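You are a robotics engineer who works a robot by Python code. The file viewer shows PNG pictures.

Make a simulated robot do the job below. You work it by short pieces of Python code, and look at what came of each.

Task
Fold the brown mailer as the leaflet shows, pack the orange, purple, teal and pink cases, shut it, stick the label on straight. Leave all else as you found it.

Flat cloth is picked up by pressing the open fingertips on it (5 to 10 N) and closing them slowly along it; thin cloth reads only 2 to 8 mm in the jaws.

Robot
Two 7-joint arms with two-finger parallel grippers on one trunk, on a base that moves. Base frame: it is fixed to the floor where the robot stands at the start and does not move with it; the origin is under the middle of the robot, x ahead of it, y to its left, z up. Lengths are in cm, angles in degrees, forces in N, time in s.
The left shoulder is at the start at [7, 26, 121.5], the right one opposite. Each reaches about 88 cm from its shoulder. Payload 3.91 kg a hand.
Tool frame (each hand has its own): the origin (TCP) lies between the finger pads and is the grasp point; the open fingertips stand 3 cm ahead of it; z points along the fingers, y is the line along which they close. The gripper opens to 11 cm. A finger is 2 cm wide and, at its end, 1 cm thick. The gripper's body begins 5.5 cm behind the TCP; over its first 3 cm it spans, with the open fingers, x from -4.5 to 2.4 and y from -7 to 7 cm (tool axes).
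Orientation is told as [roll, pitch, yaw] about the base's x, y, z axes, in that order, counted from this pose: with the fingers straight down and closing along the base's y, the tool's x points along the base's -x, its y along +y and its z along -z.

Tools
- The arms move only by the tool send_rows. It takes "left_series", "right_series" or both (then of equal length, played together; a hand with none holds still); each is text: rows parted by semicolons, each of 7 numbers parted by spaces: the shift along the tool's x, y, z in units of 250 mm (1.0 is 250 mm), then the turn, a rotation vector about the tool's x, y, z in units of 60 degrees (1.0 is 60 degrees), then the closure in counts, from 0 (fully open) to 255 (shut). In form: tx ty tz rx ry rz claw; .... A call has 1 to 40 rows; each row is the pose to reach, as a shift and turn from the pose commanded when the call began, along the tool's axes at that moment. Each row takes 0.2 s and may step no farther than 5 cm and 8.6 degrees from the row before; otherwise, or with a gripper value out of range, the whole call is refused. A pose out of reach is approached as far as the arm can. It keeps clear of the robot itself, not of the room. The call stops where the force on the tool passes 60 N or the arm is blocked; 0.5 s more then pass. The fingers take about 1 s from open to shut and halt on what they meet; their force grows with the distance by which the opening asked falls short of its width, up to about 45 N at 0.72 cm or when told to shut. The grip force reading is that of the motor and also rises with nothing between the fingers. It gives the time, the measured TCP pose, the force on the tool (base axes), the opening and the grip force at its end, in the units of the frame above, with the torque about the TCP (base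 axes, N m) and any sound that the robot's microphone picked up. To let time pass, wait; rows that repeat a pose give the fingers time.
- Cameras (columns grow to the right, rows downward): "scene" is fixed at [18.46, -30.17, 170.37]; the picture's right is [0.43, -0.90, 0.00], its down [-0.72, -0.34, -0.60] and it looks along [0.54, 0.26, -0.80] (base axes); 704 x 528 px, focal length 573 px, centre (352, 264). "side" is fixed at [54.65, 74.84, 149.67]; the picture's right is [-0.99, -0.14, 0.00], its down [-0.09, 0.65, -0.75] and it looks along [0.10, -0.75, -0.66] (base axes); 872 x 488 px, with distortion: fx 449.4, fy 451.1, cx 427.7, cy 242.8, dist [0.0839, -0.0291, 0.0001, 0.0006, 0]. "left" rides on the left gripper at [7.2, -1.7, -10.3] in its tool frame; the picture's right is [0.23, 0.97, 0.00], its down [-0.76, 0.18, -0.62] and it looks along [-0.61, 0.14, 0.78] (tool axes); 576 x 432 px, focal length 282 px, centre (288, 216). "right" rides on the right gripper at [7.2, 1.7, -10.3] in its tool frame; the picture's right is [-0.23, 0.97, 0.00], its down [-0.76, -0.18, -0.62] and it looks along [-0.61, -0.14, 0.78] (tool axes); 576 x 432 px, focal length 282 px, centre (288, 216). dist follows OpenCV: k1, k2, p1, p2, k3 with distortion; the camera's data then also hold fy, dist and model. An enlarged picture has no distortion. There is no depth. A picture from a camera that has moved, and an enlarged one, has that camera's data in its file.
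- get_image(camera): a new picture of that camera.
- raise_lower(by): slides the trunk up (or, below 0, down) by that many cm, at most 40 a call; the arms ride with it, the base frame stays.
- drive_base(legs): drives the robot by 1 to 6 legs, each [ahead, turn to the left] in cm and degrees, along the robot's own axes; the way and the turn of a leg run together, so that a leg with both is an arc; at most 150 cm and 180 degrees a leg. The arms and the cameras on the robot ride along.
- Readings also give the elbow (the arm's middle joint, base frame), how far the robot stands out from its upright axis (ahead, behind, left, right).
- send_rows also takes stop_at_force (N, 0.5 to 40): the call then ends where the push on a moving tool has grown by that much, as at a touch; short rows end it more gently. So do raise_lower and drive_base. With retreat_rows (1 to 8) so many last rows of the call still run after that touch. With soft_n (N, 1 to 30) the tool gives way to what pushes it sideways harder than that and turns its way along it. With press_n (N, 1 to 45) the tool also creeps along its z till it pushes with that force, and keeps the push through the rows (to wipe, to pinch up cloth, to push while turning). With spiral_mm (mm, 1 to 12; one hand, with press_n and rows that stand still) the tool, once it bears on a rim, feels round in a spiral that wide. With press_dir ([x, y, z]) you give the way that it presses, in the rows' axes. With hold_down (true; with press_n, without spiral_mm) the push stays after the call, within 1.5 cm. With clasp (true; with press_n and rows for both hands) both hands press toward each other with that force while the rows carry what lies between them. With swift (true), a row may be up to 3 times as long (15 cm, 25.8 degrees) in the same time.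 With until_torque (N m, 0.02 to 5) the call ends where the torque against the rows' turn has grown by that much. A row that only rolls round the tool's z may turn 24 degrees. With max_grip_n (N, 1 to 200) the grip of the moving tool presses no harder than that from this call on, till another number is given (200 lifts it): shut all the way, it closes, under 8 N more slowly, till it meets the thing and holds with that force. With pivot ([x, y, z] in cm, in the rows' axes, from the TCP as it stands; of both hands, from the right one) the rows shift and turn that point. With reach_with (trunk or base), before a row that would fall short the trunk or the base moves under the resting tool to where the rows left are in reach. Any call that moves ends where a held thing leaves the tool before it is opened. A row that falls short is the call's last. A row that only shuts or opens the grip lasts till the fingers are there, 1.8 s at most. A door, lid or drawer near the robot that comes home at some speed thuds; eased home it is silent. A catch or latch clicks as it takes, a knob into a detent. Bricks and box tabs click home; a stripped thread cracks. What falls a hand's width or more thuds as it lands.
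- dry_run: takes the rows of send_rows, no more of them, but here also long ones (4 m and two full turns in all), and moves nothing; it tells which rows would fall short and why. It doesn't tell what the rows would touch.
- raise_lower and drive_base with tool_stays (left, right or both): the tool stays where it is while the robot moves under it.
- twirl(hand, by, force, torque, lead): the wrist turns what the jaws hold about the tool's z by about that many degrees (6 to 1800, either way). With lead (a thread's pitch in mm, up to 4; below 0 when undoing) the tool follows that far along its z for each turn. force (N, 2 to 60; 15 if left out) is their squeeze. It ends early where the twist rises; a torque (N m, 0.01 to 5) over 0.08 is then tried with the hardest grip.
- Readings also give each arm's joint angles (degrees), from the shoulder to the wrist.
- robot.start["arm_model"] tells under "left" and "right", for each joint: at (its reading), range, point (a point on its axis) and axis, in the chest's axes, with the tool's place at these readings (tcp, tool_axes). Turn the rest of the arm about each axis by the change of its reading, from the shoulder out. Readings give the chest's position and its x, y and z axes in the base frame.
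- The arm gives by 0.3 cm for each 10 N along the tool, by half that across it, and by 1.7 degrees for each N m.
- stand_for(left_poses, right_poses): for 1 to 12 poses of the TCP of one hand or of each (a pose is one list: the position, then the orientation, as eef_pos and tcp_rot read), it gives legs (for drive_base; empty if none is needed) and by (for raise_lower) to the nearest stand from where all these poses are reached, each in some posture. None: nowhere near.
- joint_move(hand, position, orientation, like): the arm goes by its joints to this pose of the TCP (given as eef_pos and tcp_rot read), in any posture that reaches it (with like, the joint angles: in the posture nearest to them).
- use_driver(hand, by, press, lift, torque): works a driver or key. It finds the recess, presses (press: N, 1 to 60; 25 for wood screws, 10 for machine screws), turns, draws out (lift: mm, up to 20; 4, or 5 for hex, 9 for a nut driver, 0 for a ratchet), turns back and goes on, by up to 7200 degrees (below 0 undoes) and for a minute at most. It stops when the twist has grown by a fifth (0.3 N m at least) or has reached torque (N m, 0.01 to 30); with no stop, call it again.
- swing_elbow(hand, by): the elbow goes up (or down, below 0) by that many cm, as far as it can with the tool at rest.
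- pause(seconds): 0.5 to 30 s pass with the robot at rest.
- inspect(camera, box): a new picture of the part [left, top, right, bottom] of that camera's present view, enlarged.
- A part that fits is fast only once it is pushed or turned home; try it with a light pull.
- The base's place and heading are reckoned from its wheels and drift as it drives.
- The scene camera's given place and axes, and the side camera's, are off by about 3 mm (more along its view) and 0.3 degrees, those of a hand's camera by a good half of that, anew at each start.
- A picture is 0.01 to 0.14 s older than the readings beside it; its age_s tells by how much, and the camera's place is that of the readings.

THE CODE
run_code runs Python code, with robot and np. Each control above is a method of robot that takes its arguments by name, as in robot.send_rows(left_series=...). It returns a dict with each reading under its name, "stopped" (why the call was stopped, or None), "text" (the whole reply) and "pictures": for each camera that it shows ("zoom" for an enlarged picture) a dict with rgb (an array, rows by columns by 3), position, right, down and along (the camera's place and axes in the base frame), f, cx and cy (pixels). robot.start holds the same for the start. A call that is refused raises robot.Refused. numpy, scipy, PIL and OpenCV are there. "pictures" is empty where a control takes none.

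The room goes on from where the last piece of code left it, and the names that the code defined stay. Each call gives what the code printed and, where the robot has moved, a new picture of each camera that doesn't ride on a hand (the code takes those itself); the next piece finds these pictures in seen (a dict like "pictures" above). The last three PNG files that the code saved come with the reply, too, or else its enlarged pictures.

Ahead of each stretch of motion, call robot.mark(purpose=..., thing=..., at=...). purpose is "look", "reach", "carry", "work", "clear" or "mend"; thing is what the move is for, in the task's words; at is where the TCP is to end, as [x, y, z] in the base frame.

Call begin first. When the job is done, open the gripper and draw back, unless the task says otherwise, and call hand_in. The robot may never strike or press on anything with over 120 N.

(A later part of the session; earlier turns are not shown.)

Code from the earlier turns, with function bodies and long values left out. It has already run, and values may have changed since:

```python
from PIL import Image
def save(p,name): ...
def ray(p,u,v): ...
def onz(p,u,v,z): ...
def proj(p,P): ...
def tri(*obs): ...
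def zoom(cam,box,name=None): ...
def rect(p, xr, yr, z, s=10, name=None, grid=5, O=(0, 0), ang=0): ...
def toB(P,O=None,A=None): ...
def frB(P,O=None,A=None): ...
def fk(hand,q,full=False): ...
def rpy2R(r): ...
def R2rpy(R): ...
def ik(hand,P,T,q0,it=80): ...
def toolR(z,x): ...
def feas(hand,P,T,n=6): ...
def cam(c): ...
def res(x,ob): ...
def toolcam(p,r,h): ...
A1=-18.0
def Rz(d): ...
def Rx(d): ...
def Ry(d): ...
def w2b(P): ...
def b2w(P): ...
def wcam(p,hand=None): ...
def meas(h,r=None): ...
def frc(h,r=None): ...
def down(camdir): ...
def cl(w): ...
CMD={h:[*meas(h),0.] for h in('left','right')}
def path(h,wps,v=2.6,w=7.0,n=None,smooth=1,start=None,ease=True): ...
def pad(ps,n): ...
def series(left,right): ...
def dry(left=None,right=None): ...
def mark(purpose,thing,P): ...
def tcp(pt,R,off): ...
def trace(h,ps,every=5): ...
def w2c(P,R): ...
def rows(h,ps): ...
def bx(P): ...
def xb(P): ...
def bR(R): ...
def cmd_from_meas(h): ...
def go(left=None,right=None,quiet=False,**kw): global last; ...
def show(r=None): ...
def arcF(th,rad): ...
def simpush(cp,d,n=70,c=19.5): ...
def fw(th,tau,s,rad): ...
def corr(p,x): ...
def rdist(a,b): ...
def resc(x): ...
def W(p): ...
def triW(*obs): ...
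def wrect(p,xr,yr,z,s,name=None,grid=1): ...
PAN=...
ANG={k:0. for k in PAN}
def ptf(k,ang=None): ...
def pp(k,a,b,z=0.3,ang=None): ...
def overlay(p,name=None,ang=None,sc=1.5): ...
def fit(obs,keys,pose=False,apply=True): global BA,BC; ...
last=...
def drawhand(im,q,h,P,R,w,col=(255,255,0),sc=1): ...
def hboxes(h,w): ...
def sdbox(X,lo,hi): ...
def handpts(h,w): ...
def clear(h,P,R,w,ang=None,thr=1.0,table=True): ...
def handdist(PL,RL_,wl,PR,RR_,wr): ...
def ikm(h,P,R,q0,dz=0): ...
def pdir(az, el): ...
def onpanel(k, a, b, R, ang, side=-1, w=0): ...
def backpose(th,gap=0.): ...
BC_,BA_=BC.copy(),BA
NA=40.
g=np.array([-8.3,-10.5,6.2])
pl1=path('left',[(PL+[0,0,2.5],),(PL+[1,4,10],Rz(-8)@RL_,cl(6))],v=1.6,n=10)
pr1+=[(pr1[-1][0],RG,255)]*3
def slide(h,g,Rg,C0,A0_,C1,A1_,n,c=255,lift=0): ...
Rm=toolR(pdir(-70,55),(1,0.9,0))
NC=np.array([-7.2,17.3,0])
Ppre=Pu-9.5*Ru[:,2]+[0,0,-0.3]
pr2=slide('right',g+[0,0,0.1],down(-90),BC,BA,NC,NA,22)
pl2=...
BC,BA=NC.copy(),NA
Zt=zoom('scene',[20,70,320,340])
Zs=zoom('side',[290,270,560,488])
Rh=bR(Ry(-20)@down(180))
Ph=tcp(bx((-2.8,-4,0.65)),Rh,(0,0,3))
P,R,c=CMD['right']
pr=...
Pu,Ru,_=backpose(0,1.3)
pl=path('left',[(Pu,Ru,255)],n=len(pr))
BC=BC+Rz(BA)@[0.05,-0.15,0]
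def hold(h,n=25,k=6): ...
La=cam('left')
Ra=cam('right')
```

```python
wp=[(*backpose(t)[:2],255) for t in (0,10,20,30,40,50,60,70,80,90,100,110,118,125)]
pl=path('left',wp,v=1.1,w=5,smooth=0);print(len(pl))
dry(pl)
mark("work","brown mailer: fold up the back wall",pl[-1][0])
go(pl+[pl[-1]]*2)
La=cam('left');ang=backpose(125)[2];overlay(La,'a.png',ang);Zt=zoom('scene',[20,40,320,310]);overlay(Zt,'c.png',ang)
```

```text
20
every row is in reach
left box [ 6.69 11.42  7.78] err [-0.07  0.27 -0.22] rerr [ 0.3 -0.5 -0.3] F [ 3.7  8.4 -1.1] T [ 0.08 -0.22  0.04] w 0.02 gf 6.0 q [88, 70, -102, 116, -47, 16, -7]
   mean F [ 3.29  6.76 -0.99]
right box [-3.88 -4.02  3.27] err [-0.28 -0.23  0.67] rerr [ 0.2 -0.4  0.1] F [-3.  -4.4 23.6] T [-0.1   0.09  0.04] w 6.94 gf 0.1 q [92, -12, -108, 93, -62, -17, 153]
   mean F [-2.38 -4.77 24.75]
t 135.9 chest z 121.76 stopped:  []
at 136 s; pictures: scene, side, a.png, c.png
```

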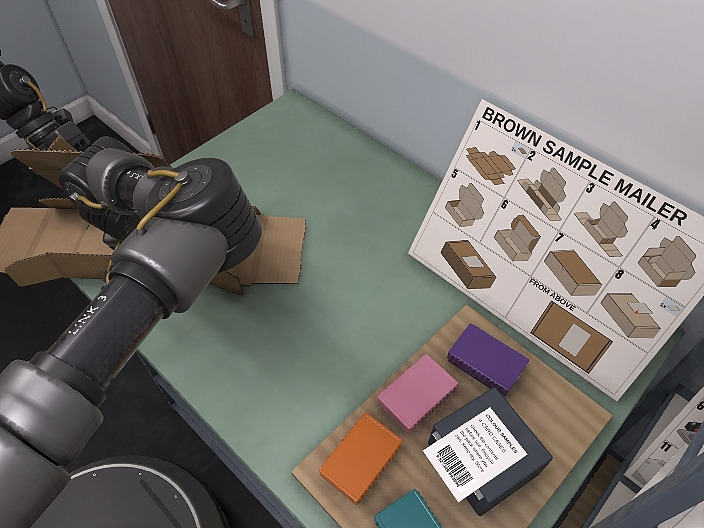

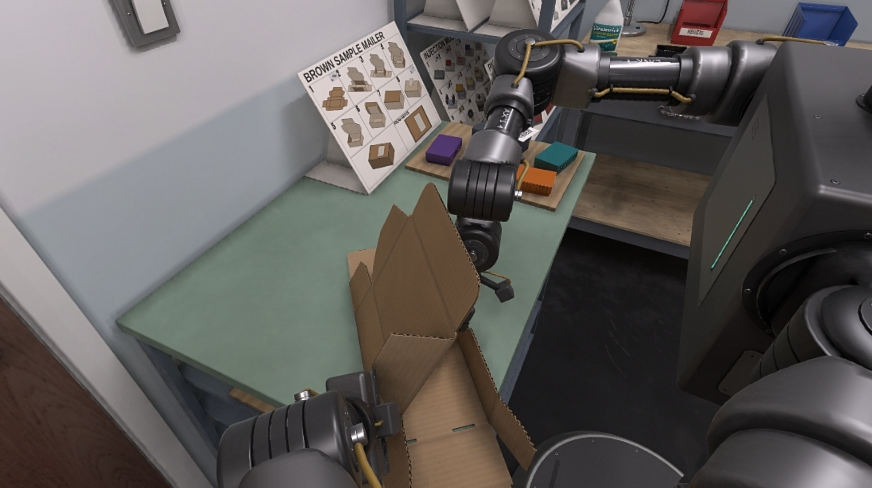

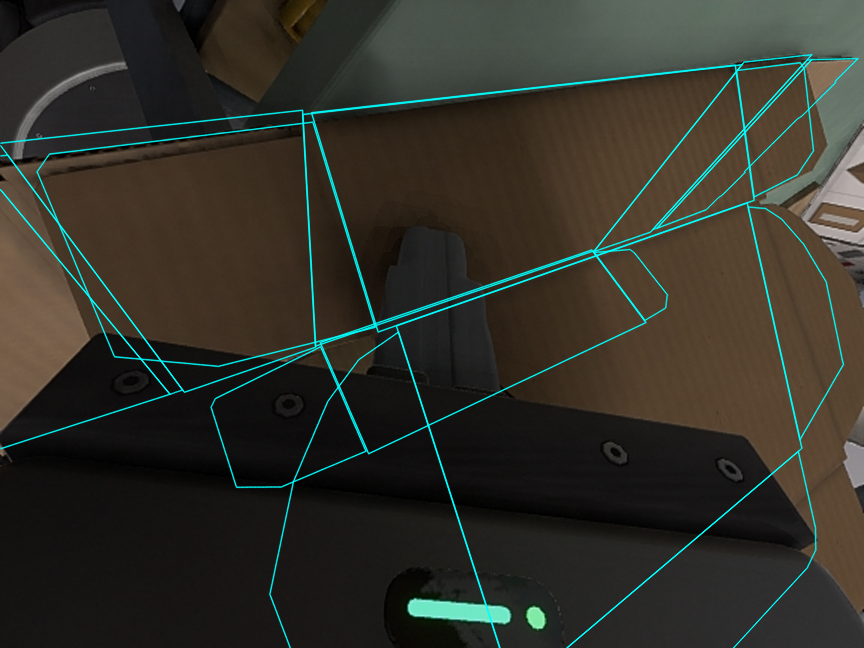

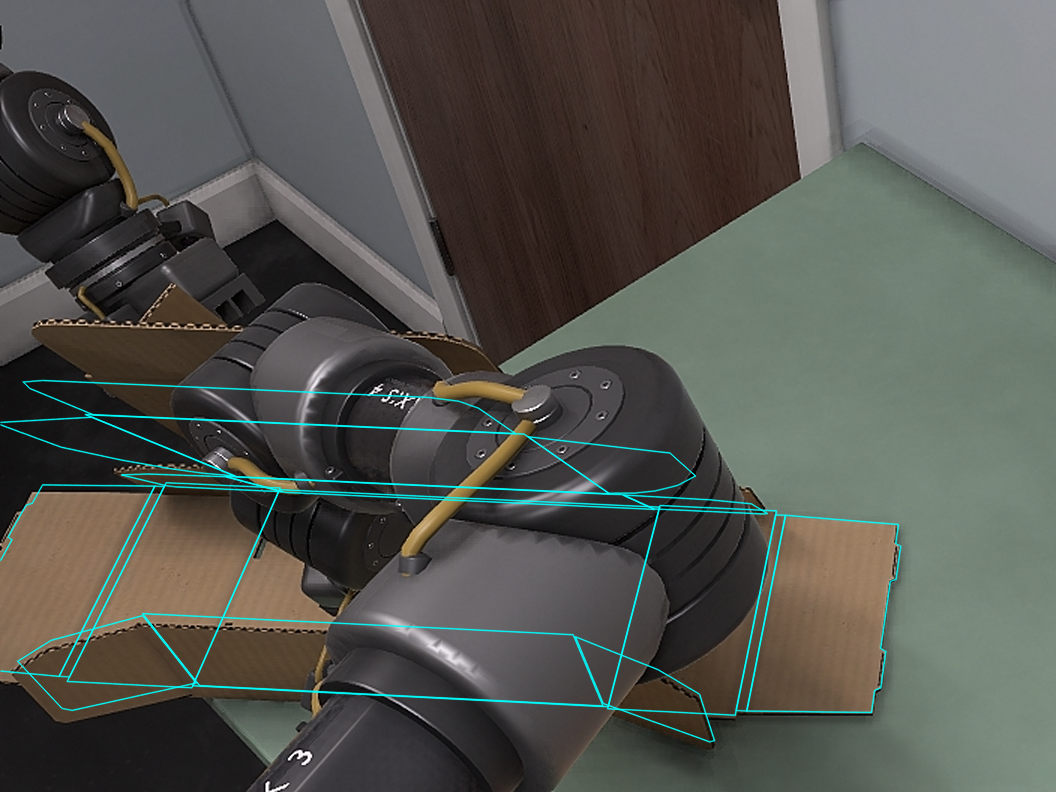

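```python
Zs=zoom('side',[300,160,560,488],'a.png'); Zs2=zoom('side',[310,300,500,440],'b.png'); Zt=zoom('scene',[0,90,160,230],'c.png')
print(Rz(-BA)@frc('left'), Rz(-BA)@Rz(-A1)@np.array(last['left_torque']))
```

```text
[ 8.20314635  4.01974999 -1.1       ] [-0.07688768 -0.21699835  0.04      ]
at 136 s; pictures: a.png, b.png, c.png
```

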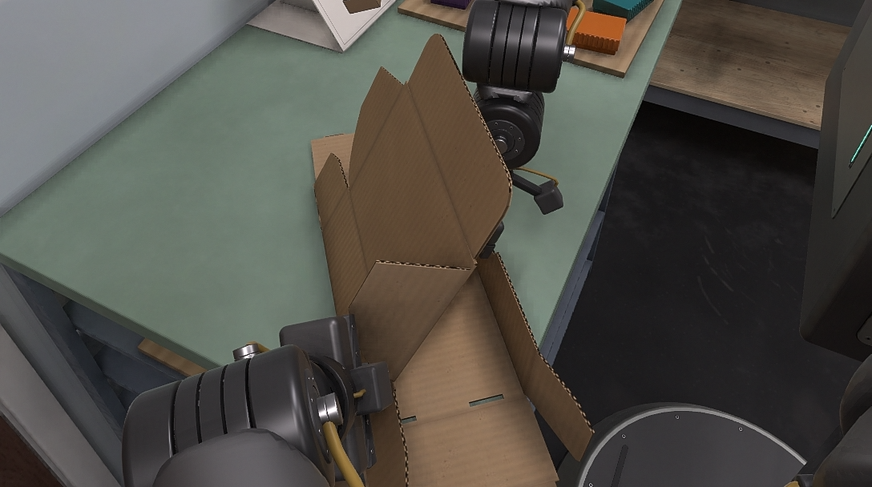

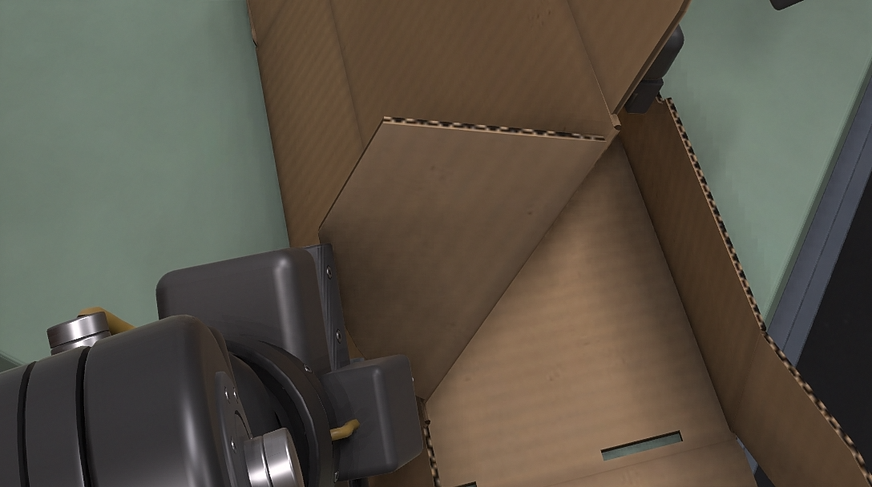

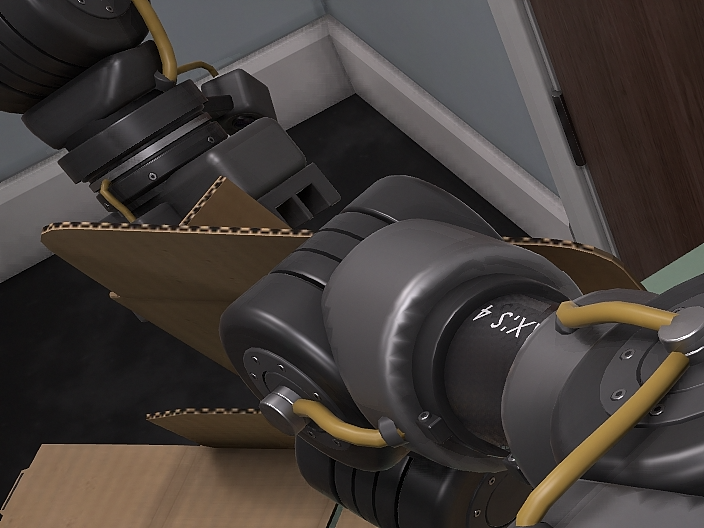

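```python
ANG.update(back=120,lid=-12,flL=-60,tuck=0)
fit([(Zs2,'flL',(28.8,18.7,0.18),(385,119)),(Zs2,'flL',(22.8,18.7,0.18),(319,231)),(Zt,'flL',(28.8,18.7,0.18),(222,178)),(Zs2,'lid',(31.9,11.75,0.18),(616,119)),(Zt,'lid',(31.9,11.75,0.18),(112,295)),(Zs,'lid',(31.9,-11.75,0.18),(405,84)),(Zs,'flR',(28.8,-18.7,0.18),(382,67)),(Zt,'ebL',(14.05,20.2,0.18),(148,416)),(Zs,'ebR',(14.05,-20.2,0.18),(332,153)),(Zs2,'floor',(-6,12.12),(682,437)),(Zs2,'floor',(-2.7,12.12),(602,455)),(Zs2,'front',(-15.9,12.5,0.18),(764,333)),(Zs,'inR',(7.55,-28.85),(311,139))],['back','lid','flL','flR','front'],True)
P,R=meas('left'); print(clear('left',P,R,0,None,2)); print(clear('right',*meas('right'),7,None,2))
im=overlay(Zs2,None,sc=1); Image.fromarray(drawhand(im,W(Zs2),'left',P,R,0)).save('a.png'); overlay(Zs,'b.png',sc=1)
Rr,t=ptf('flL'); print([((bx(Rr@[*x,0.18]+t)-P)@R).round(1) for x in PAN['flL'][3]])
```

```text
{'back': np.float64(118.25), 'lid': np.float64(-2.43), 'flL': np.float64(-108.45), 'flR': np.float64(1.12), 'front': np.float64(86.15), 'a': np.float64(-7.39), 'b': np.float64(17.01), 'rot': np.float64(40.81)} res [0.05 0.08 0.13 0.32 0.05 0.34 0.12 0.08 0.09 0.11 0.09 0.16 0.33]
{'back': (-0.1, 'tip-'), 'lid': (1.0, 'tip+'), 'ebL': (1.1, 'fin-'), 'flL': (-0.0, 'body')}
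{'floor': (-0.1, 'tip+'), 'front': (0.5, 'body'), 'tuck': (2.0, 'wrist'), 'table': 0.1}
[array([-2.7, -0.6,  1.1]), array([-1.7,  0.5,  0.1]), array([-1.2,  1.7, -1.2]), array([-1.2,  3.6, -3.2]), array([-1.8,  6. , -5.8]), array([-5.8,  9. , -9.2]), array([-12.7,   7. ,  -7.4])]
at 136 s; pictures: a.png, b.png
```

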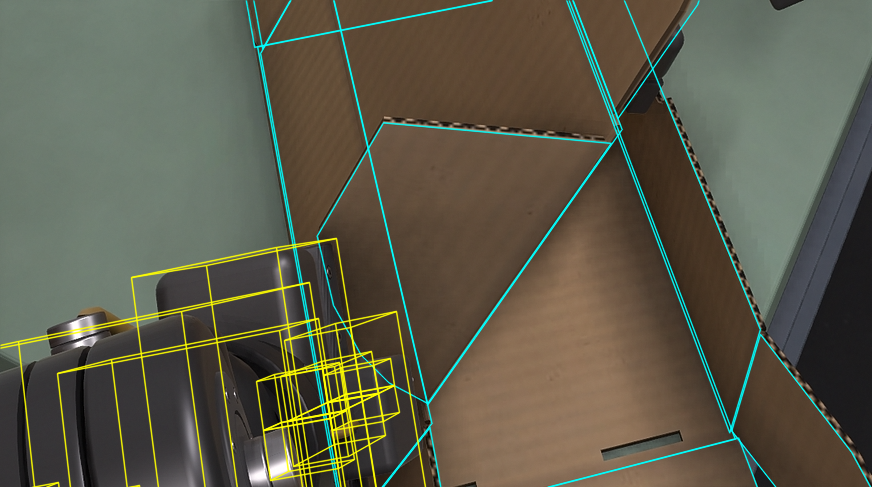

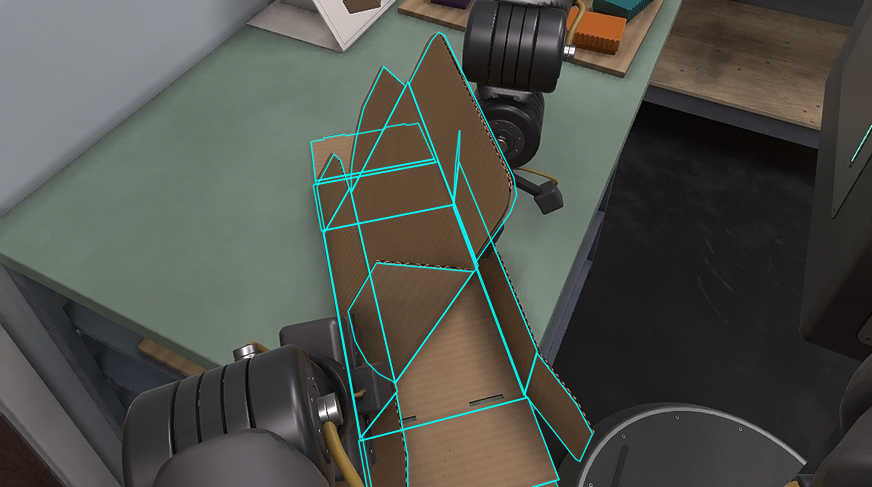

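```python
P0,Rc,_=CMD['left']
def bp2(th,z,b,rad=5.9,x=(1,0,0.3)):
    ang=dict(ANG);ang['back']=th; ang['lid']=min(-2,113-th); e=-np.interp(th,[135,140.5,150.6],[0,9,41]); ang['ebL']=ang['ebR']=e
    R=toolR(z,x); return bx(onpanel('back',8.1+rad,b,R,ang)),bR(R),ang
print(xb(P0+3*Rc[:,2]),Rz(-BA)@Rc[:,2], xb(bp2(122,Rz(-BA)@Rc[:,2],9.9,x=(1,0,0))[0]),xb(P0))
way=[(122,(-.55,-.5,-.67),9.9),(122,(-.72,-.38,-.58),9.6),(122,(-.78,-.2,-.6),8),(126,(-.72,-.05,-.7),6),(134,(-.6,0,-.8),5.2),(142,(-.48,0,-.87),5),(150,(-.4,0,-.92),5),(157,(-.36,0,-.93),5)]
wp=[(*bp2(t,z,b,x=(1,0,-0.3))[:2],255) for t,z,b in way]
pl=path('left',wp,v=0.9,w=5,smooth=0);print(len(pl))
fl=-108
for i,(P,R,c) in enumerate(pl):
    j=int(np.argmin([np.linalg.norm(P-w_[0])+5*np.linalg.norm(R-w_[1]) for w_ in wp])); ang=bp2(*way[j])[2]
    while fl<-55:
        ang['flL']=fl+3
        if 'flL' in clear('left',P,R,0,ang,0.0,False): break
        fl+=3
    ang['flL']=fl
    if i%2==0 or i==len(pl)-1: print(i,fl,clear('left',P,R,0,ang,1.0),handdist(P,R,0,*meas('right'),7))
dry(pl)
```

```text
[6.08033352 9.49830421 5.62885303] [-0.34437159 -0.50607354 -0.79075773] [ 6.89666409 11.41822063  8.13193628] [ 7.11344828 11.01652484  8.00112621]
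19
0 -108 {'back': (0.3, 'tip-'), 'flL': (-0.2, 'body')} 11.3
2 -81 {'back': (0.0, 'tip-'), 'lid': (1.0, 'tip+'), 'flL': (0.0, 'side')} 11.4
4 -54 {'back': (0.1, 'tip-'), 'lid': (0.9, 'tip+')} 11.4
6 -54 {'back': (0.0, 'tip-'), 'lid': (0.9, 'tip+')} 11.2
8 -54 {'back': (0.1, 'tip-'), 'lid': (0.8, 'tip+')} 10.3
10 -54 {'back': (-0.1, 'tip-'), 'lid': (0.7, 'tip+')} 9.1
12 -54 {'back': (-0.2, 'tip-'), 'lid': (0.7, 'tip+')} 7.9
14 -54 {'back': (-0.2, 'tip-'), 'lid': (0.7, 'tip+')} 6.6
16 -54 {'back': (0.1, 'tip+'), 'lid': (0.8, 'tip-')} 5.5
18 -54 {'back': (0.0, 'tip+'), 'lid': (0.8, 'tip+')} 5.1
every row is in reach
at 136 s; pictures: scene, side
```

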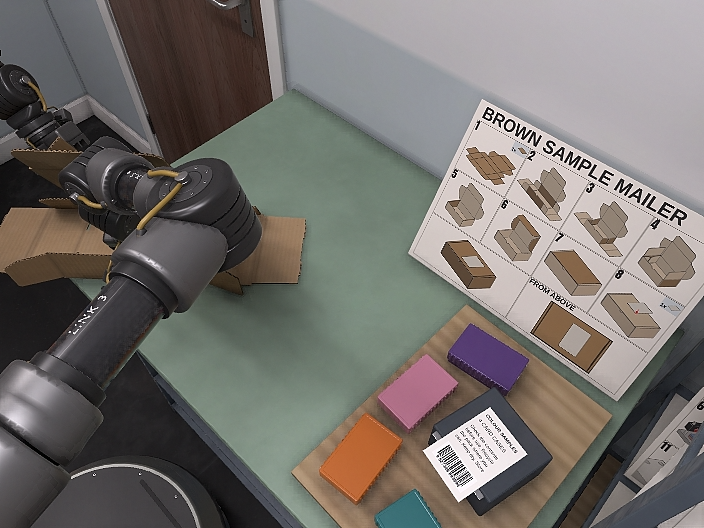

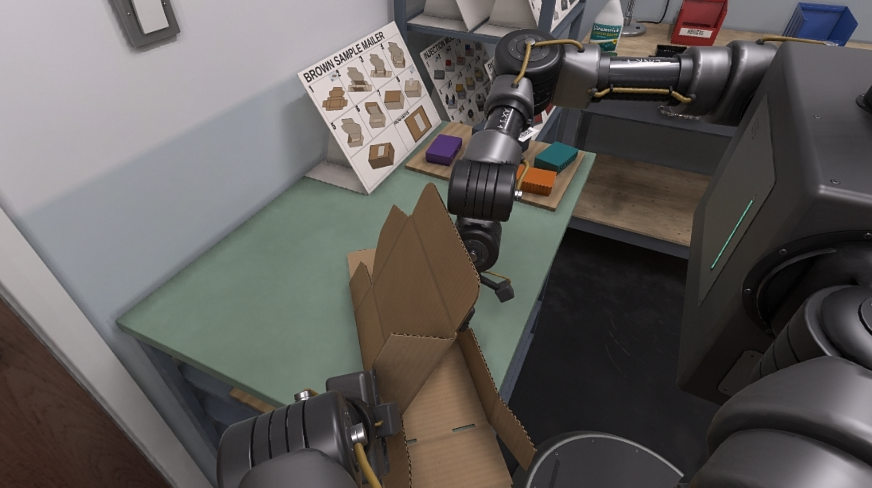

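```python
pl=path('left',wp[:4],v=0.9,w=5,smooth=0)
mark("mend","brown mailer: free the lid's flap",pl[-1][0])
go(pl); print(Rz(-BA)@frc('left'))
Zs=zoom('side',[230,160,560,488],'a.png');Zt=zoom('scene',[0,60,200,240],'c.png');save(cam('left'),'b.png')
```

```text
left box [7.18 6.52 7.22] err [-0.15  0.37 -0.04] rerr [-0.  -0.  -0.4] F [1.1 6.3 3.2] T [ 0.05  0.05 -0.16] w 0.02 gf 5.6 q [95, 39, -117, 82, -69, 53, -7]
right box [-3.59 -4.    3.27] err [-0.32 -0.25  0.67] rerr [ 0.3 -0.4  0.3] F [-2.4 -5.4 25.8] T [-0.05  0.19  0.19] w 6.94 gf 0.1 q [92, -12, -108, 93, -62, -17, 153]
t 139.1 chest z 121.59 stopped:  []
[4.97492499 4.09146934 3.2       ]
at 139 s; pictures: scene, side, a.png, c.png, b.png
```

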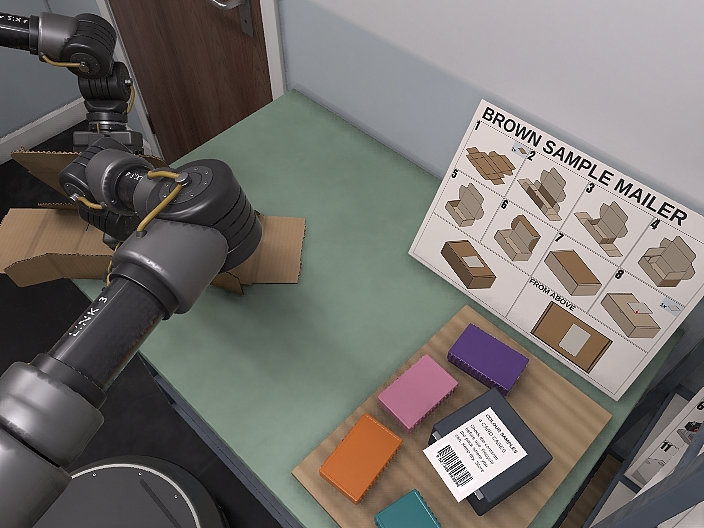

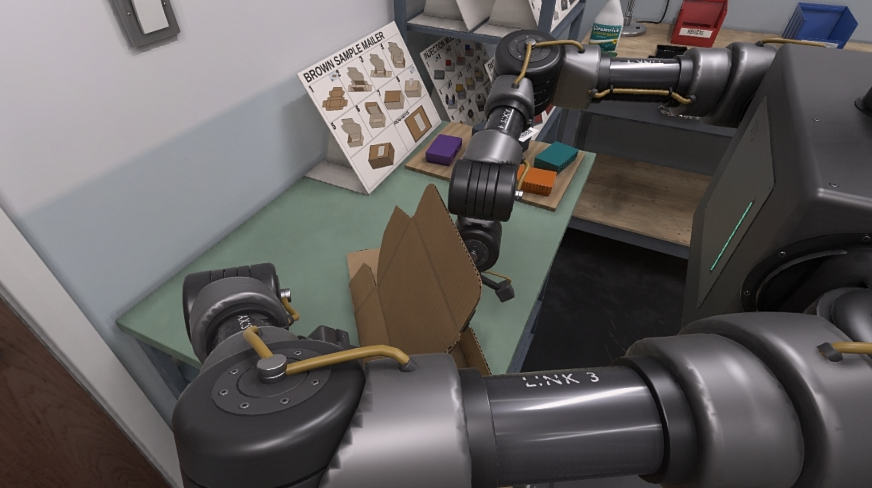

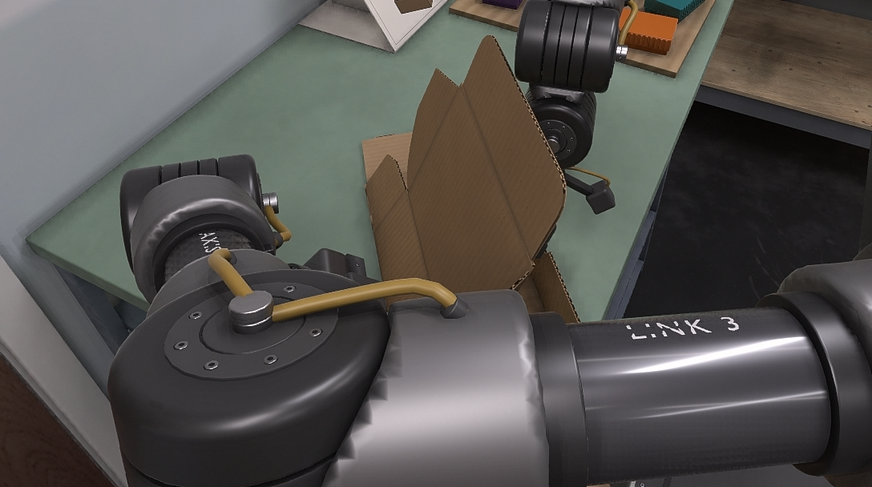

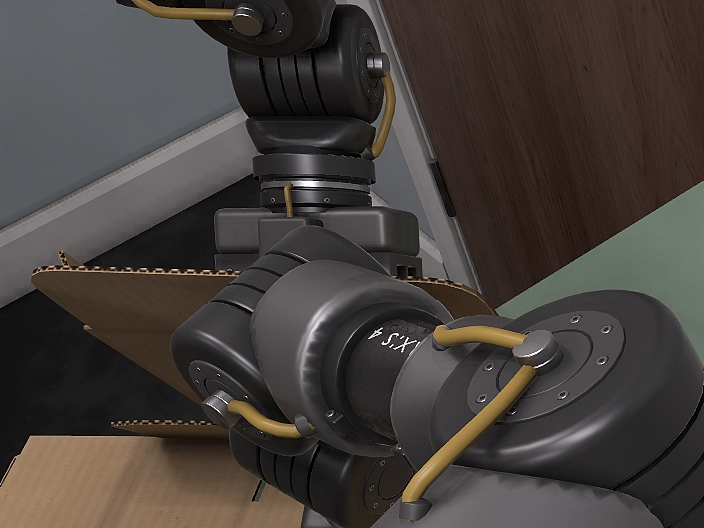

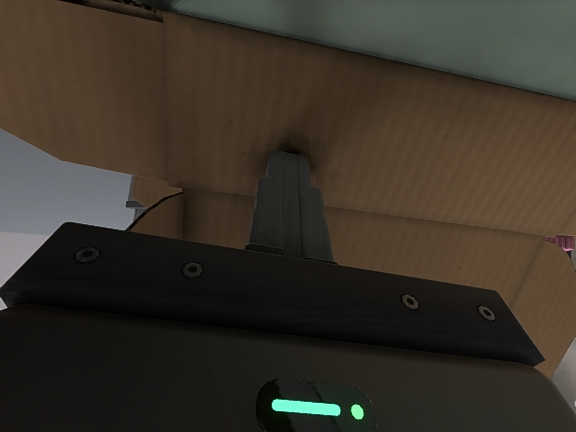

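```python
pl=path('left',wp[4:],v=0.6,w=4,smooth=0)
mark("work","brown mailer: crease the back wall",pl[-1][0])
go(pl,stop_at_force=18); print(Rz(-BA)@frc('left'))
La=cam('left');Zs=zoom('side',[300,160,560,400],'a.png');Zt=zoom('scene',[0,100,320,320],'c.png');save(La,'b.png')
```

```text
left box [5.34 5.29 6.94] err [0.08 0.11 0.19] rerr [-0.1  0.8 -0.4] F [2.6 5.3 6. ] T [ 0.07  0.03 -0.04] w 0.02 gf 5.6 q [98, 39, -112, 99, -68, 29, 11]
right box [-3.59 -4.    3.27] err [-0.32 -0.25  0.67] rerr [ 0.4 -0.5  0.3] F [-1.5 -5.1 24.4] T [-0.05  0.06  0.14] w 6.94 gf 0.1 q [92, -12, -108, 93, -62, -17, 153]
t 141.3 chest z 121.56 stopped: stopped in row 8 (left hand): the force on the tool changed by as much as was asked; the commanded pose now li []
[5.40748147 2.28235495 6.        ]
at 141 s; pictures: scene, side, a.png, c.png, b.png
```

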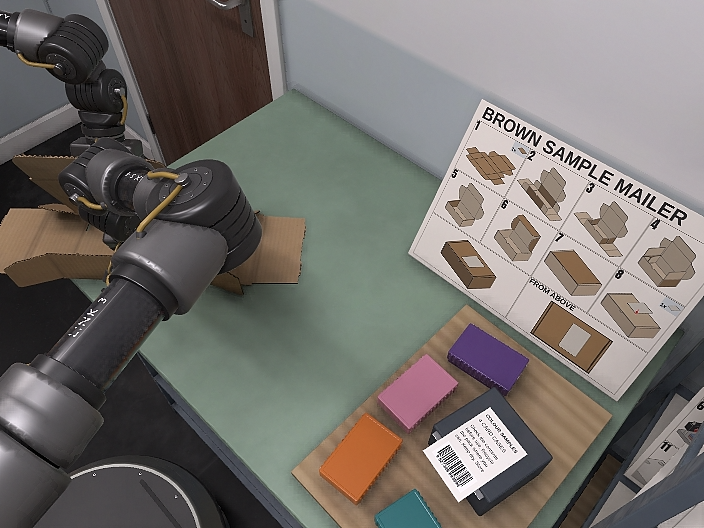

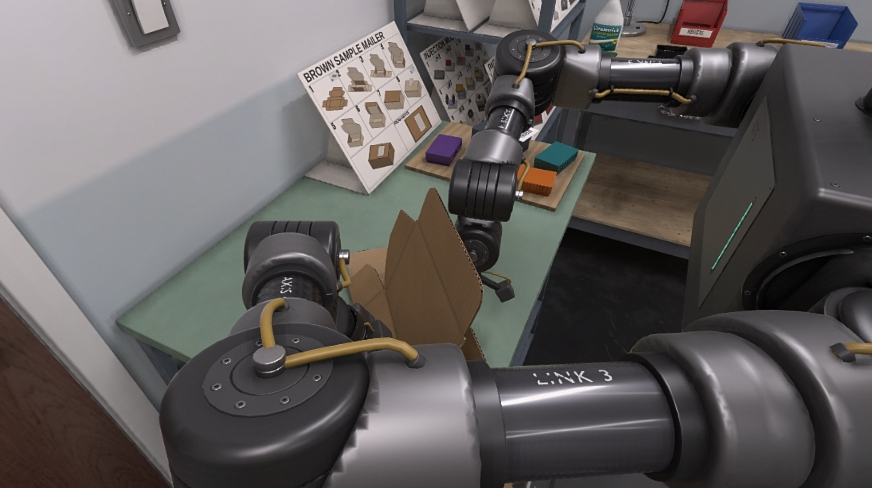

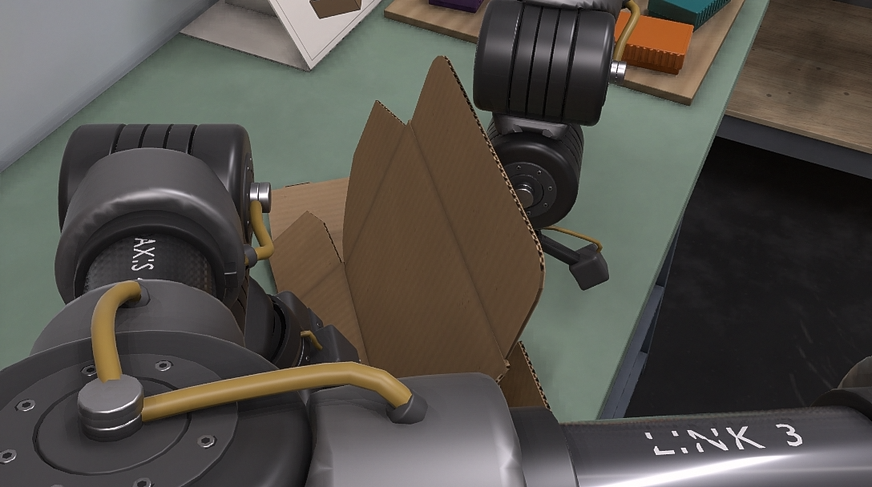

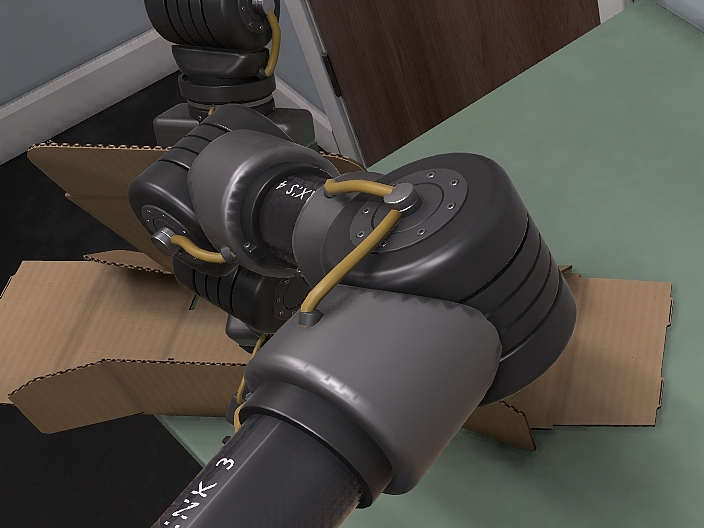

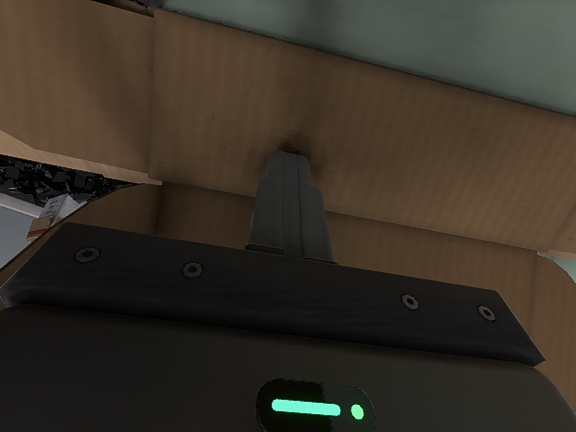

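```python
P,R,c=CMD['left']; d=R.T@Rz(BA)@np.array([-0.53,0,-0.85])
mark("work","brown mailer: crease the back wall",P+Rz(BA)@[-0.6,0,-1.0])
go([(P,R,c)]*22,press_n=18,press_dir=[float(x) for x in d]); print(Rz(-BA)@frc('left'))
La=cam('left');Zs=zoom('side',[300,160,560,400],'a.png');Zt=zoom('scene',[0,100,320,320],'c.png');save(La,'b.png')
```

```text
left box [4.53 5.17 6.07] err [0.1  0.19 0.49] rerr [ 0.  -0.2 -0.7] F [ 0.8  7.9 16.6] T [-0.03  0.32 -0.16] w 0.02 gf 5.1 q [96, 40, -111, 101, -67, 26, 12]
   mean F [ 0.67  7.94 14.13]
right box [-3.61 -4.01  3.27] err [-0.32 -0.26  0.67] rerr [ 0.4 -0.5  0.3] F [-0.3 -4.  23.7] T [-0.02  0.13  0.1 ] w 6.94 gf 0.0 q [92, -12, -108, 93, -62, -17, 153]
   mean F [-1.27 -4.65 24.53]
t 145.9 chest z 121.57 stopped:  []
[ 5.77949219  5.48884961 16.6       ]
at 146 s; pictures: scene, side, a.png, c.png, b.png
```

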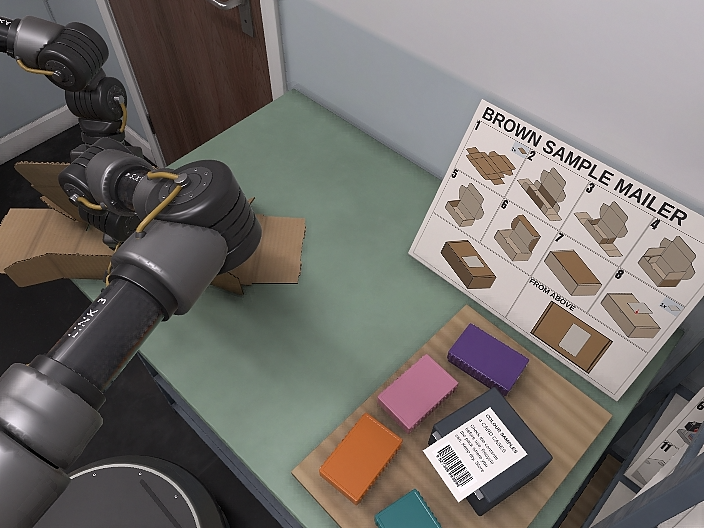

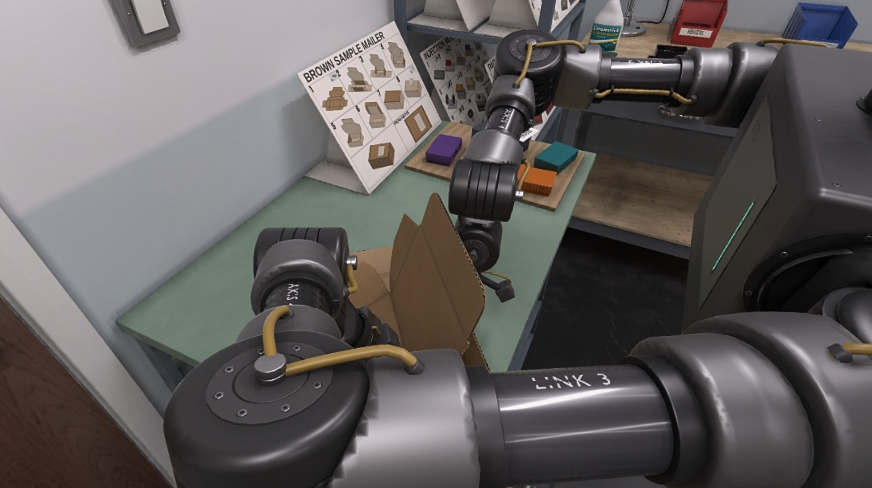

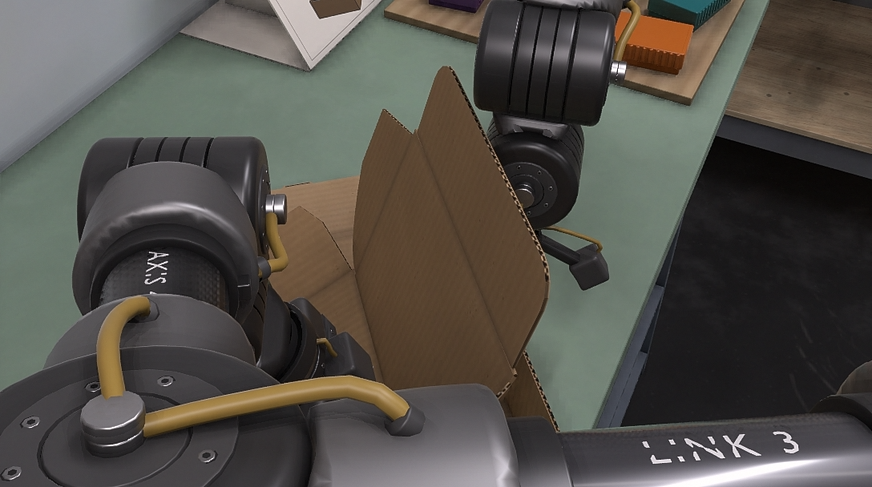

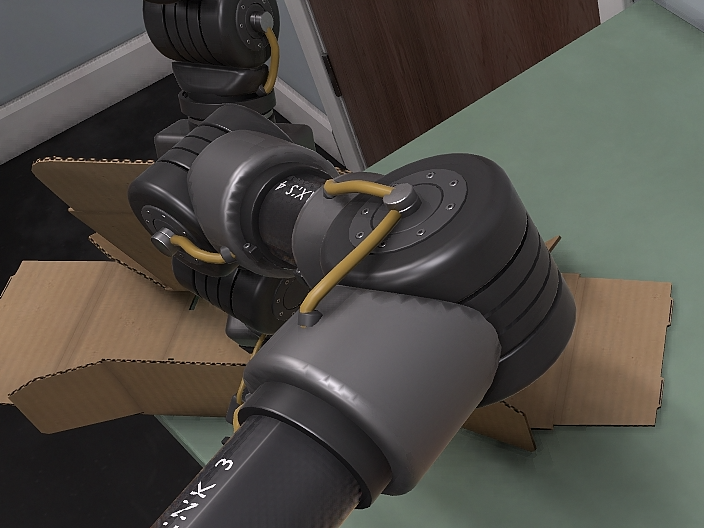

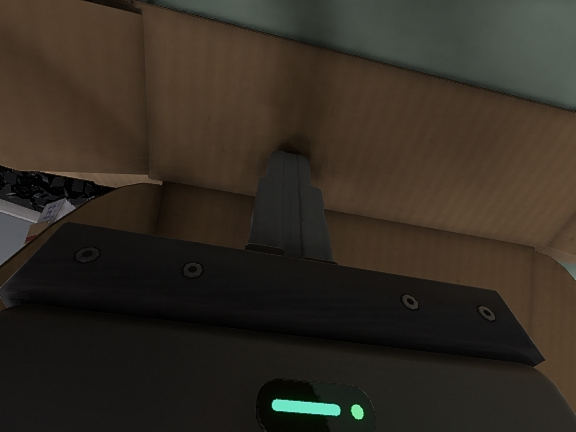

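```python
ANG.update(back=150,lid=-35,flL=-55,ebL=-40,ebR=-40)
fit([(La,'back',(15.9,12.5,0.05),(149,175)),(La,'back',(8.1,12.5,0.05),(143,8)),(La,'back',(15.9,-12.3,0.05),(535,245)),(Zs,'lid',(31.9,-11.75,0.18),(416,131)),(Zs,'lid',(31.9,11.75,0.18),(515,370)),(Zt,'lid',(31.9,11.75,0.18),(70,210)),(Zs,'back',(15.9,-12.3,0.05),(353,270)),(Zs,'ebR',(14.05,-20.2,0.05),(303,207)),(Zt,'ebR',(14.05,-20.2,0.18),(560,237)),(Zt,'ebL',(14.05,20.2,0.18),(90,236)),(Zt,'front',(-15.9,12.5,0.18),(101,362)),(Zt,'inR',(7.55,-28.85),(673,282)),(Zt,'inR',(-7.55,-28.85),(654,424))],['back','lid','ebL','ebR','front'],True)
overlay(La,'a.png');overlay(Zt,'b.png')
```

```text
{'back': np.float64(148.19), 'lid': np.float64(-37.81), 'ebL': np.float64(-29.45), 'ebR': np.float64(-31.27), 'front': np.float64(83.13), 'a': np.float64(-7.38), 'b': np.float64(16.97), 'rot': np.float64(41.01)} res [0.31 0.26 0.7  0.17 0.33 0.02 0.03 0.57 1.48 0.14 0.14 0.1  0.09]
at 146 s; pictures: a.png, b.png
```

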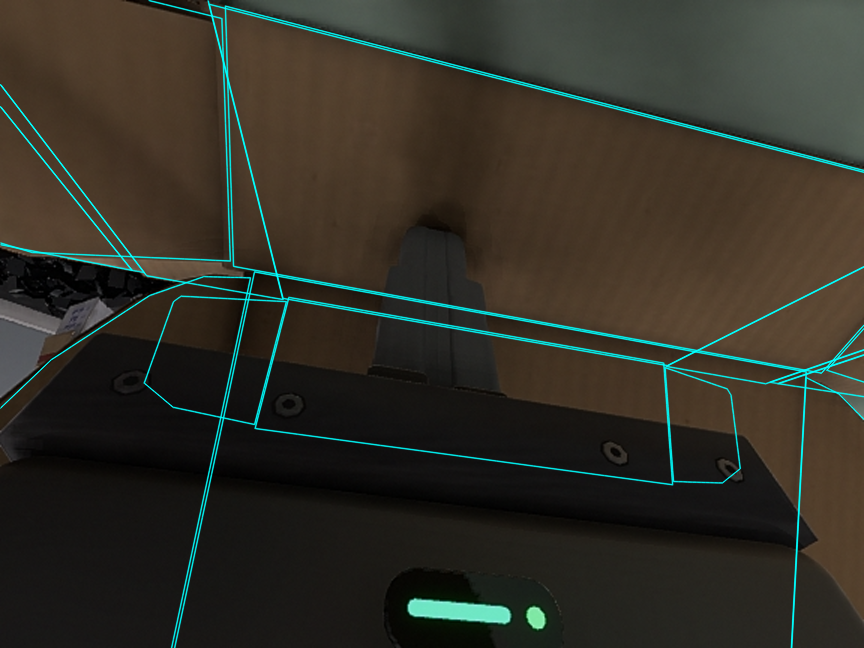

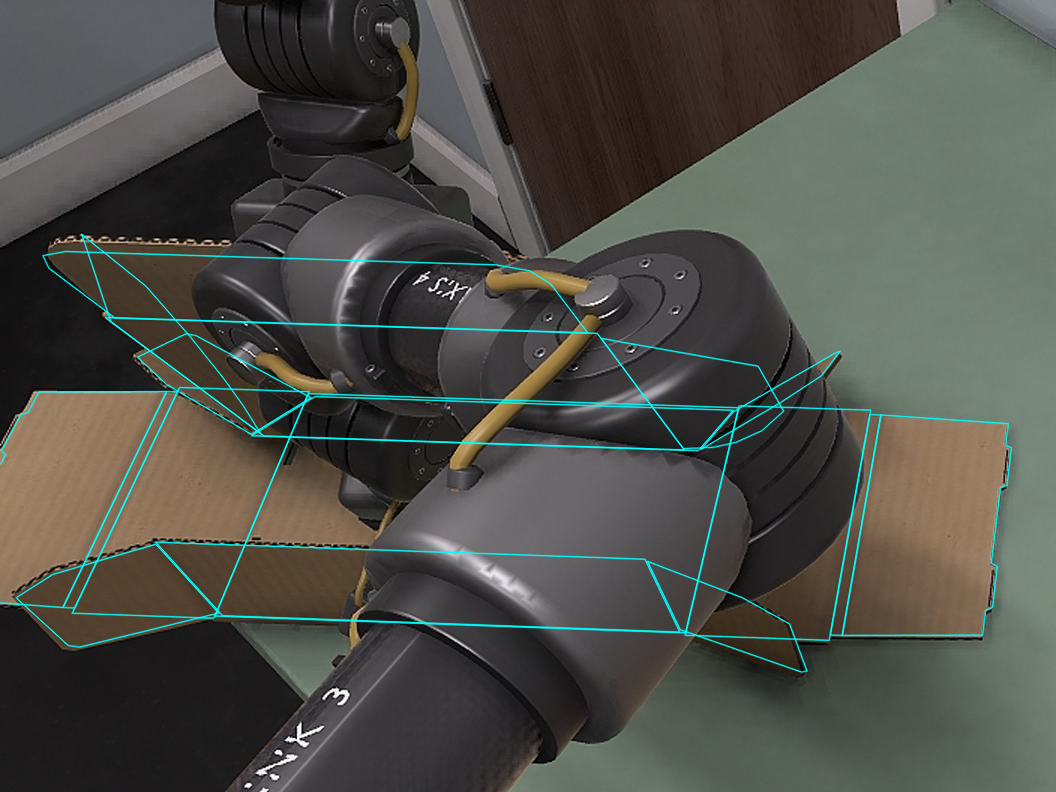

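```python
REST=dict(ANG);REST.update(back=82,lid=-21,flL=-56,ebL=-15,ebR=-15,front=85)
def bp3(th,z,b,gap=0,x=(1,0,-0.3)):
    ang=dict(REST);ang['back']=th; ang['lid']=min(-19,111-th)
    R=toolR(z,x); return bx(onpanel('back',8.1+5.6,b,R,ang)-gap*ptf('back',ang)[0][:,2]),bR(R),ang
def earpose(k,phi,z,x=(1,0,0),gap=0,u=6.2,v=2.6,base=None):
    ang=dict(REST if base is None else base);ang[k]=phi; s=1 if k[-1]=='L' else -1; f=1 if k[1]=='b' else -1
    R=toolR(z,x); return bx(onpanel(k,f*(8.1+v),s*(12.55+u),R,ang)-gap*ptf(k,ang)[0][:,2]),bR(R),ang
way=[bp3(140,(-.52,0,-.85),5),bp3(122,(-.72,-.05,-.69),5),bp3(102,(-.88,-.1,-.47),5.5),bp3(82,(-.93,-.22,-.28),7,0.3),bp3(82,(-.8,-.55,-.24),12,1.8),earpose('ebL',-15,(-.58,-.72,-.38),gap=1.3,v=3.5)]
wp=[(P,R,255) for P,R,a in way]
pl=path('left',wp,v=1.4,w=6,smooth=1);print(len(pl))
for i,(P,R,c) in enumerate(pl):
    j=int(np.argmin([np.linalg.norm(P-w_[0])+5*np.linalg.norm(R-w_[1]) for w_ in wp]))
    print(i,xb(P).round(1),clear('left',P,R,0,way[j][2],1.6))
dry(pl)
```

```text
21
0 [4.8 5.1 5.9] {'back': (-0.5, 'tip-'), 'lid': (0.9, 'tip+')}
1 [5.4 5.  6.4] {'back': (-0.2, 'tip+'), 'lid': (1.1, 'tip+')}
2 [6.3 5.1 6.8] {'back': (0.7, 'tip-'), 'lid': (1.4, 'tip-')}
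3 [7.1 5.1 7. ] {'back': (-0.4, 'tip-'), 'lid': (1.0, 'tip+')}
4 [8.  5.3 7.2] {'back': (0.3, 'tip-'), 'lid': (1.2, 'tip+')}
5 [8.8 5.5 7.2] {'back': (1.1, 'tip-')}
6 [9.7 5.8 7.2] {'back': (-0.3, 'tip-'), 'lid': (1.0, 'tip+')}
7 [10.6  6.3  7. ] {'back': (0.5, 'tip-'), 'lid': (1.4, 'tip+')}
8 [11.5  6.9  6.8] {'back': (-0.4, 'tip-'), 'lid': (0.6, 'tip+'), 'flL': (0.8, 'body')}
9 [12.3  7.6  6.5] {'back': (0.0, 'tip-'), 'lid': (0.9, 'tip+'), 'flL': (1.4, 'body')}
10 [12.8  8.6  6.4] {'back': (0.5, 'tip-'), 'lid': (1.1, 'tip+'), 'flL': (0.5, 'side')}
11 [13.1  9.8  6.3] {'back': (0.8, 'tip-'), 'lid': (1.4, 'tip+'), 'flL': (0.0, 'side')}
12 [13.4 11.   6.3] {'back': (1.1, 'tip-'), 'flL': (-0.2, 'side')}
13 [13.6 12.2  6.2] {'back': (1.4, 'tip-'), 'ebL': (1.5, 'tip-'), 'flL': (-0.2, 'side')}
14 [13.9 13.4  6. ] {'ebL': (1.5, 'tip-'), 'flL': (0.2, 'body')}
15 [14.  14.7  5.8] {'ebL': (1.5, 'tip-'), 'flL': (-0.2, 'body')}
16 [14.  16.1  5.4] {'ebL': (1.4, 'tip-'), 'flL': (1.0, 'body')}
17 [14.1 17.4  5. ] {'ebL': (1.4, 'tip-')}
18 [14.2 18.7  4.7] {'ebL': (1.4, 'tip-')}
19 [14.2 19.6  4.4] {'ebL': (1.4, 'tip-')}
20 [14.2 20.1  4.3] {'ebL': (1.3, 'tip+')}
every row is in reach
at 146 s; pictures: scene, side
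```

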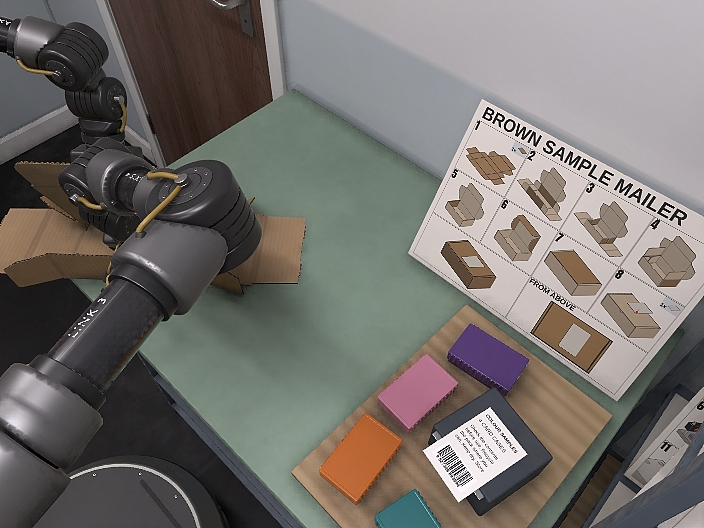

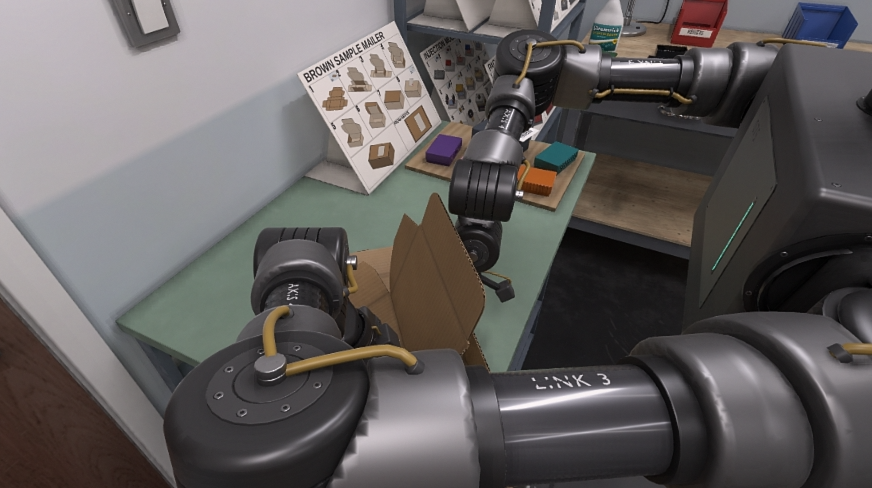

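```python
def bp3(th,z,b,gap=0,x=(0.4,0,-1),rad=5.6):
    ang=dict(REST);ang['back']=th; ang['lid']=min(-19,111-th)
    R=toolR(z,x); return bx(onpanel('back',8.1+rad,b,R,ang)-gap*ptf('back',ang)[0][:,2]),bR(R),ang
way=[bp3(140,(-.52,0,-.85),5),bp3(122,(-.72,-.02,-.69),5),bp3(102,(-.9,-.05,-.42),5),bp3(84,(-.98,-.12,-.15),6,0.3,rad=4.8),bp3(82,(-.9,-.42,-.08),12,1.8,rad=3.3),earpose('ebL',-15,(-.72,-.67,-.15),x=(0.6,0,-1),gap=1.6,v=3.0)]
wp=[(P,R,255) for P,R,a in way]
pl=path('left',wp,v=1.4,w=6,smooth=1);print(len(pl))
bad=[]
for i,(P,R,c) in enumerate(pl):
    j=int(np.argmin([np.linalg.norm(P-w_[0])+5*np.linalg.norm(R-w_[1]) for w_ in wp]))
    cc=clear('left',P,R,0,way[j][2],1.6); 
    if i>5: print(i,xb(P).round(1),cc)
    if 'flL' in cc and cc['flL'][0]<0.3 or cc.get('table',9)<1: bad.append(i)
txt=robot.dry_run(**series(pl,None))['text']; print(txt,bad)
if not bad and 'every row' in txt:
    P,R,c=CMD['left']; d=R.T@Rz(BA)@np.array([-0.53,0,-0.85])
    go([(P,R,c)]*18,press_n=18,press_dir=[float(x) for x in d])
    pl=path('left',wp,v=1.4,w=6,smooth=1)
    mark("reach","brown mailer: rear left ear",pl[-1][0])
    go(pl)
    La=cam('left');Zs=zoom('side',[280,240,560,488],'a.png');Zt=zoom('scene',[0,60,320,320],'c.png');save(La,'b.png')
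```

```text
22
6 [9.4 5.1 7.1] {'back': (-0.4, 'tip-'), 'lid': (1.0, 'tip-')}
7 [10.2  5.3  6.8] {'back': (0.1, 'tip-'), 'lid': (1.3, 'tip-')}
8 [10.9  5.6  6.4] {'back': (0.8, 'tip-')}
9 [11.7  6.1  5.8] {'back': (-0.2, 'tip-'), 'lid': (1.6, 'tip+')}
10 [12.3  6.8  5.3] {'back': (0.3, 'tip-')}
11 [12.7  8.   4.9] {'back': (0.7, 'tip-')}
12 [13.   9.3  4.5] {'back': (1.0, 'tip-')}
13 [13.2 10.5  4.1] {'back': (1.1, 'tip-')}
14 [13.5 11.8  3.8] {'back': (1.4, 'tip-'), 'ebL': (1.6, 'tip-')}
15 [13.8 13.1  3.5] {}
16 [14.  14.4  3.3] {'ebL': (1.6, 'tip-')}
17 [14.3 15.8  3.2] {'ebL': (1.6, 'tip-')}
18 [14.5 17.1  3.2] {'ebL': (1.5, 'tip-')}
19 [14.8 18.4  3.1] {'ebL': (1.6, 'tip-')}
20 [14.9 19.3  3. ] {'ebL': (1.6, 'tip-')}
21 [15.  19.8  3. ] {'ebL': (1.6, 'tip-')}
every row is in reach []
left box [4.2  5.26 5.62] err [0.09 0.2  0.47] rerr [ 0.  -0.2 -0.7] F [ 0.6  8.7 16. ] T [-0.05  0.25 -0.16] w 0.02 gf 5.6 q [96, 39, -111, 101, -67, 26, 12]
   mean F [ 0.17  8.26 15.82]
right box [-3.59 -3.96  3.27] err [-0.32 -0.26  0.67] rerr [ 0.5 -0.7  0.3] F [-0.6 -4.8 23.5] T [ 0.08 -0.04  0.15] w 6.94 gf 0.0 q [92, -12, -108, 93, -62, -17, 153]
   mean F [-1.15 -4.69 24.19]
t 149.8 chest z 121.49 stopped:  []
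left box [15.19 19.67  2.48] err [ 0.21 -0.01 -0.53] rerr [ 0.2  0.3 -0.5] F [-0.9 -0.7  0. ] T [-0.01 -0.    0.02] w 0.02 gf 5.2 q [68, 63, -113, 66, -13, 88, 14]
right box [-3.56 -3.91  3.51] err [-0.33 -0.2   0.91] rerr [ 0.7 -0.8  0.2] F [-0.3 -2.3 25.9] T [-0.03  0.02  0.11] w 6.94 gf 0.1 q [92, -12, -108, 93, -62, -18, 153]
t 155.4 chest z 121.49 stopped:  ['the right forearm leant on something, up to 12 N']
at 155 s; pictures: scene, side, a.png, c.png, b.png
```

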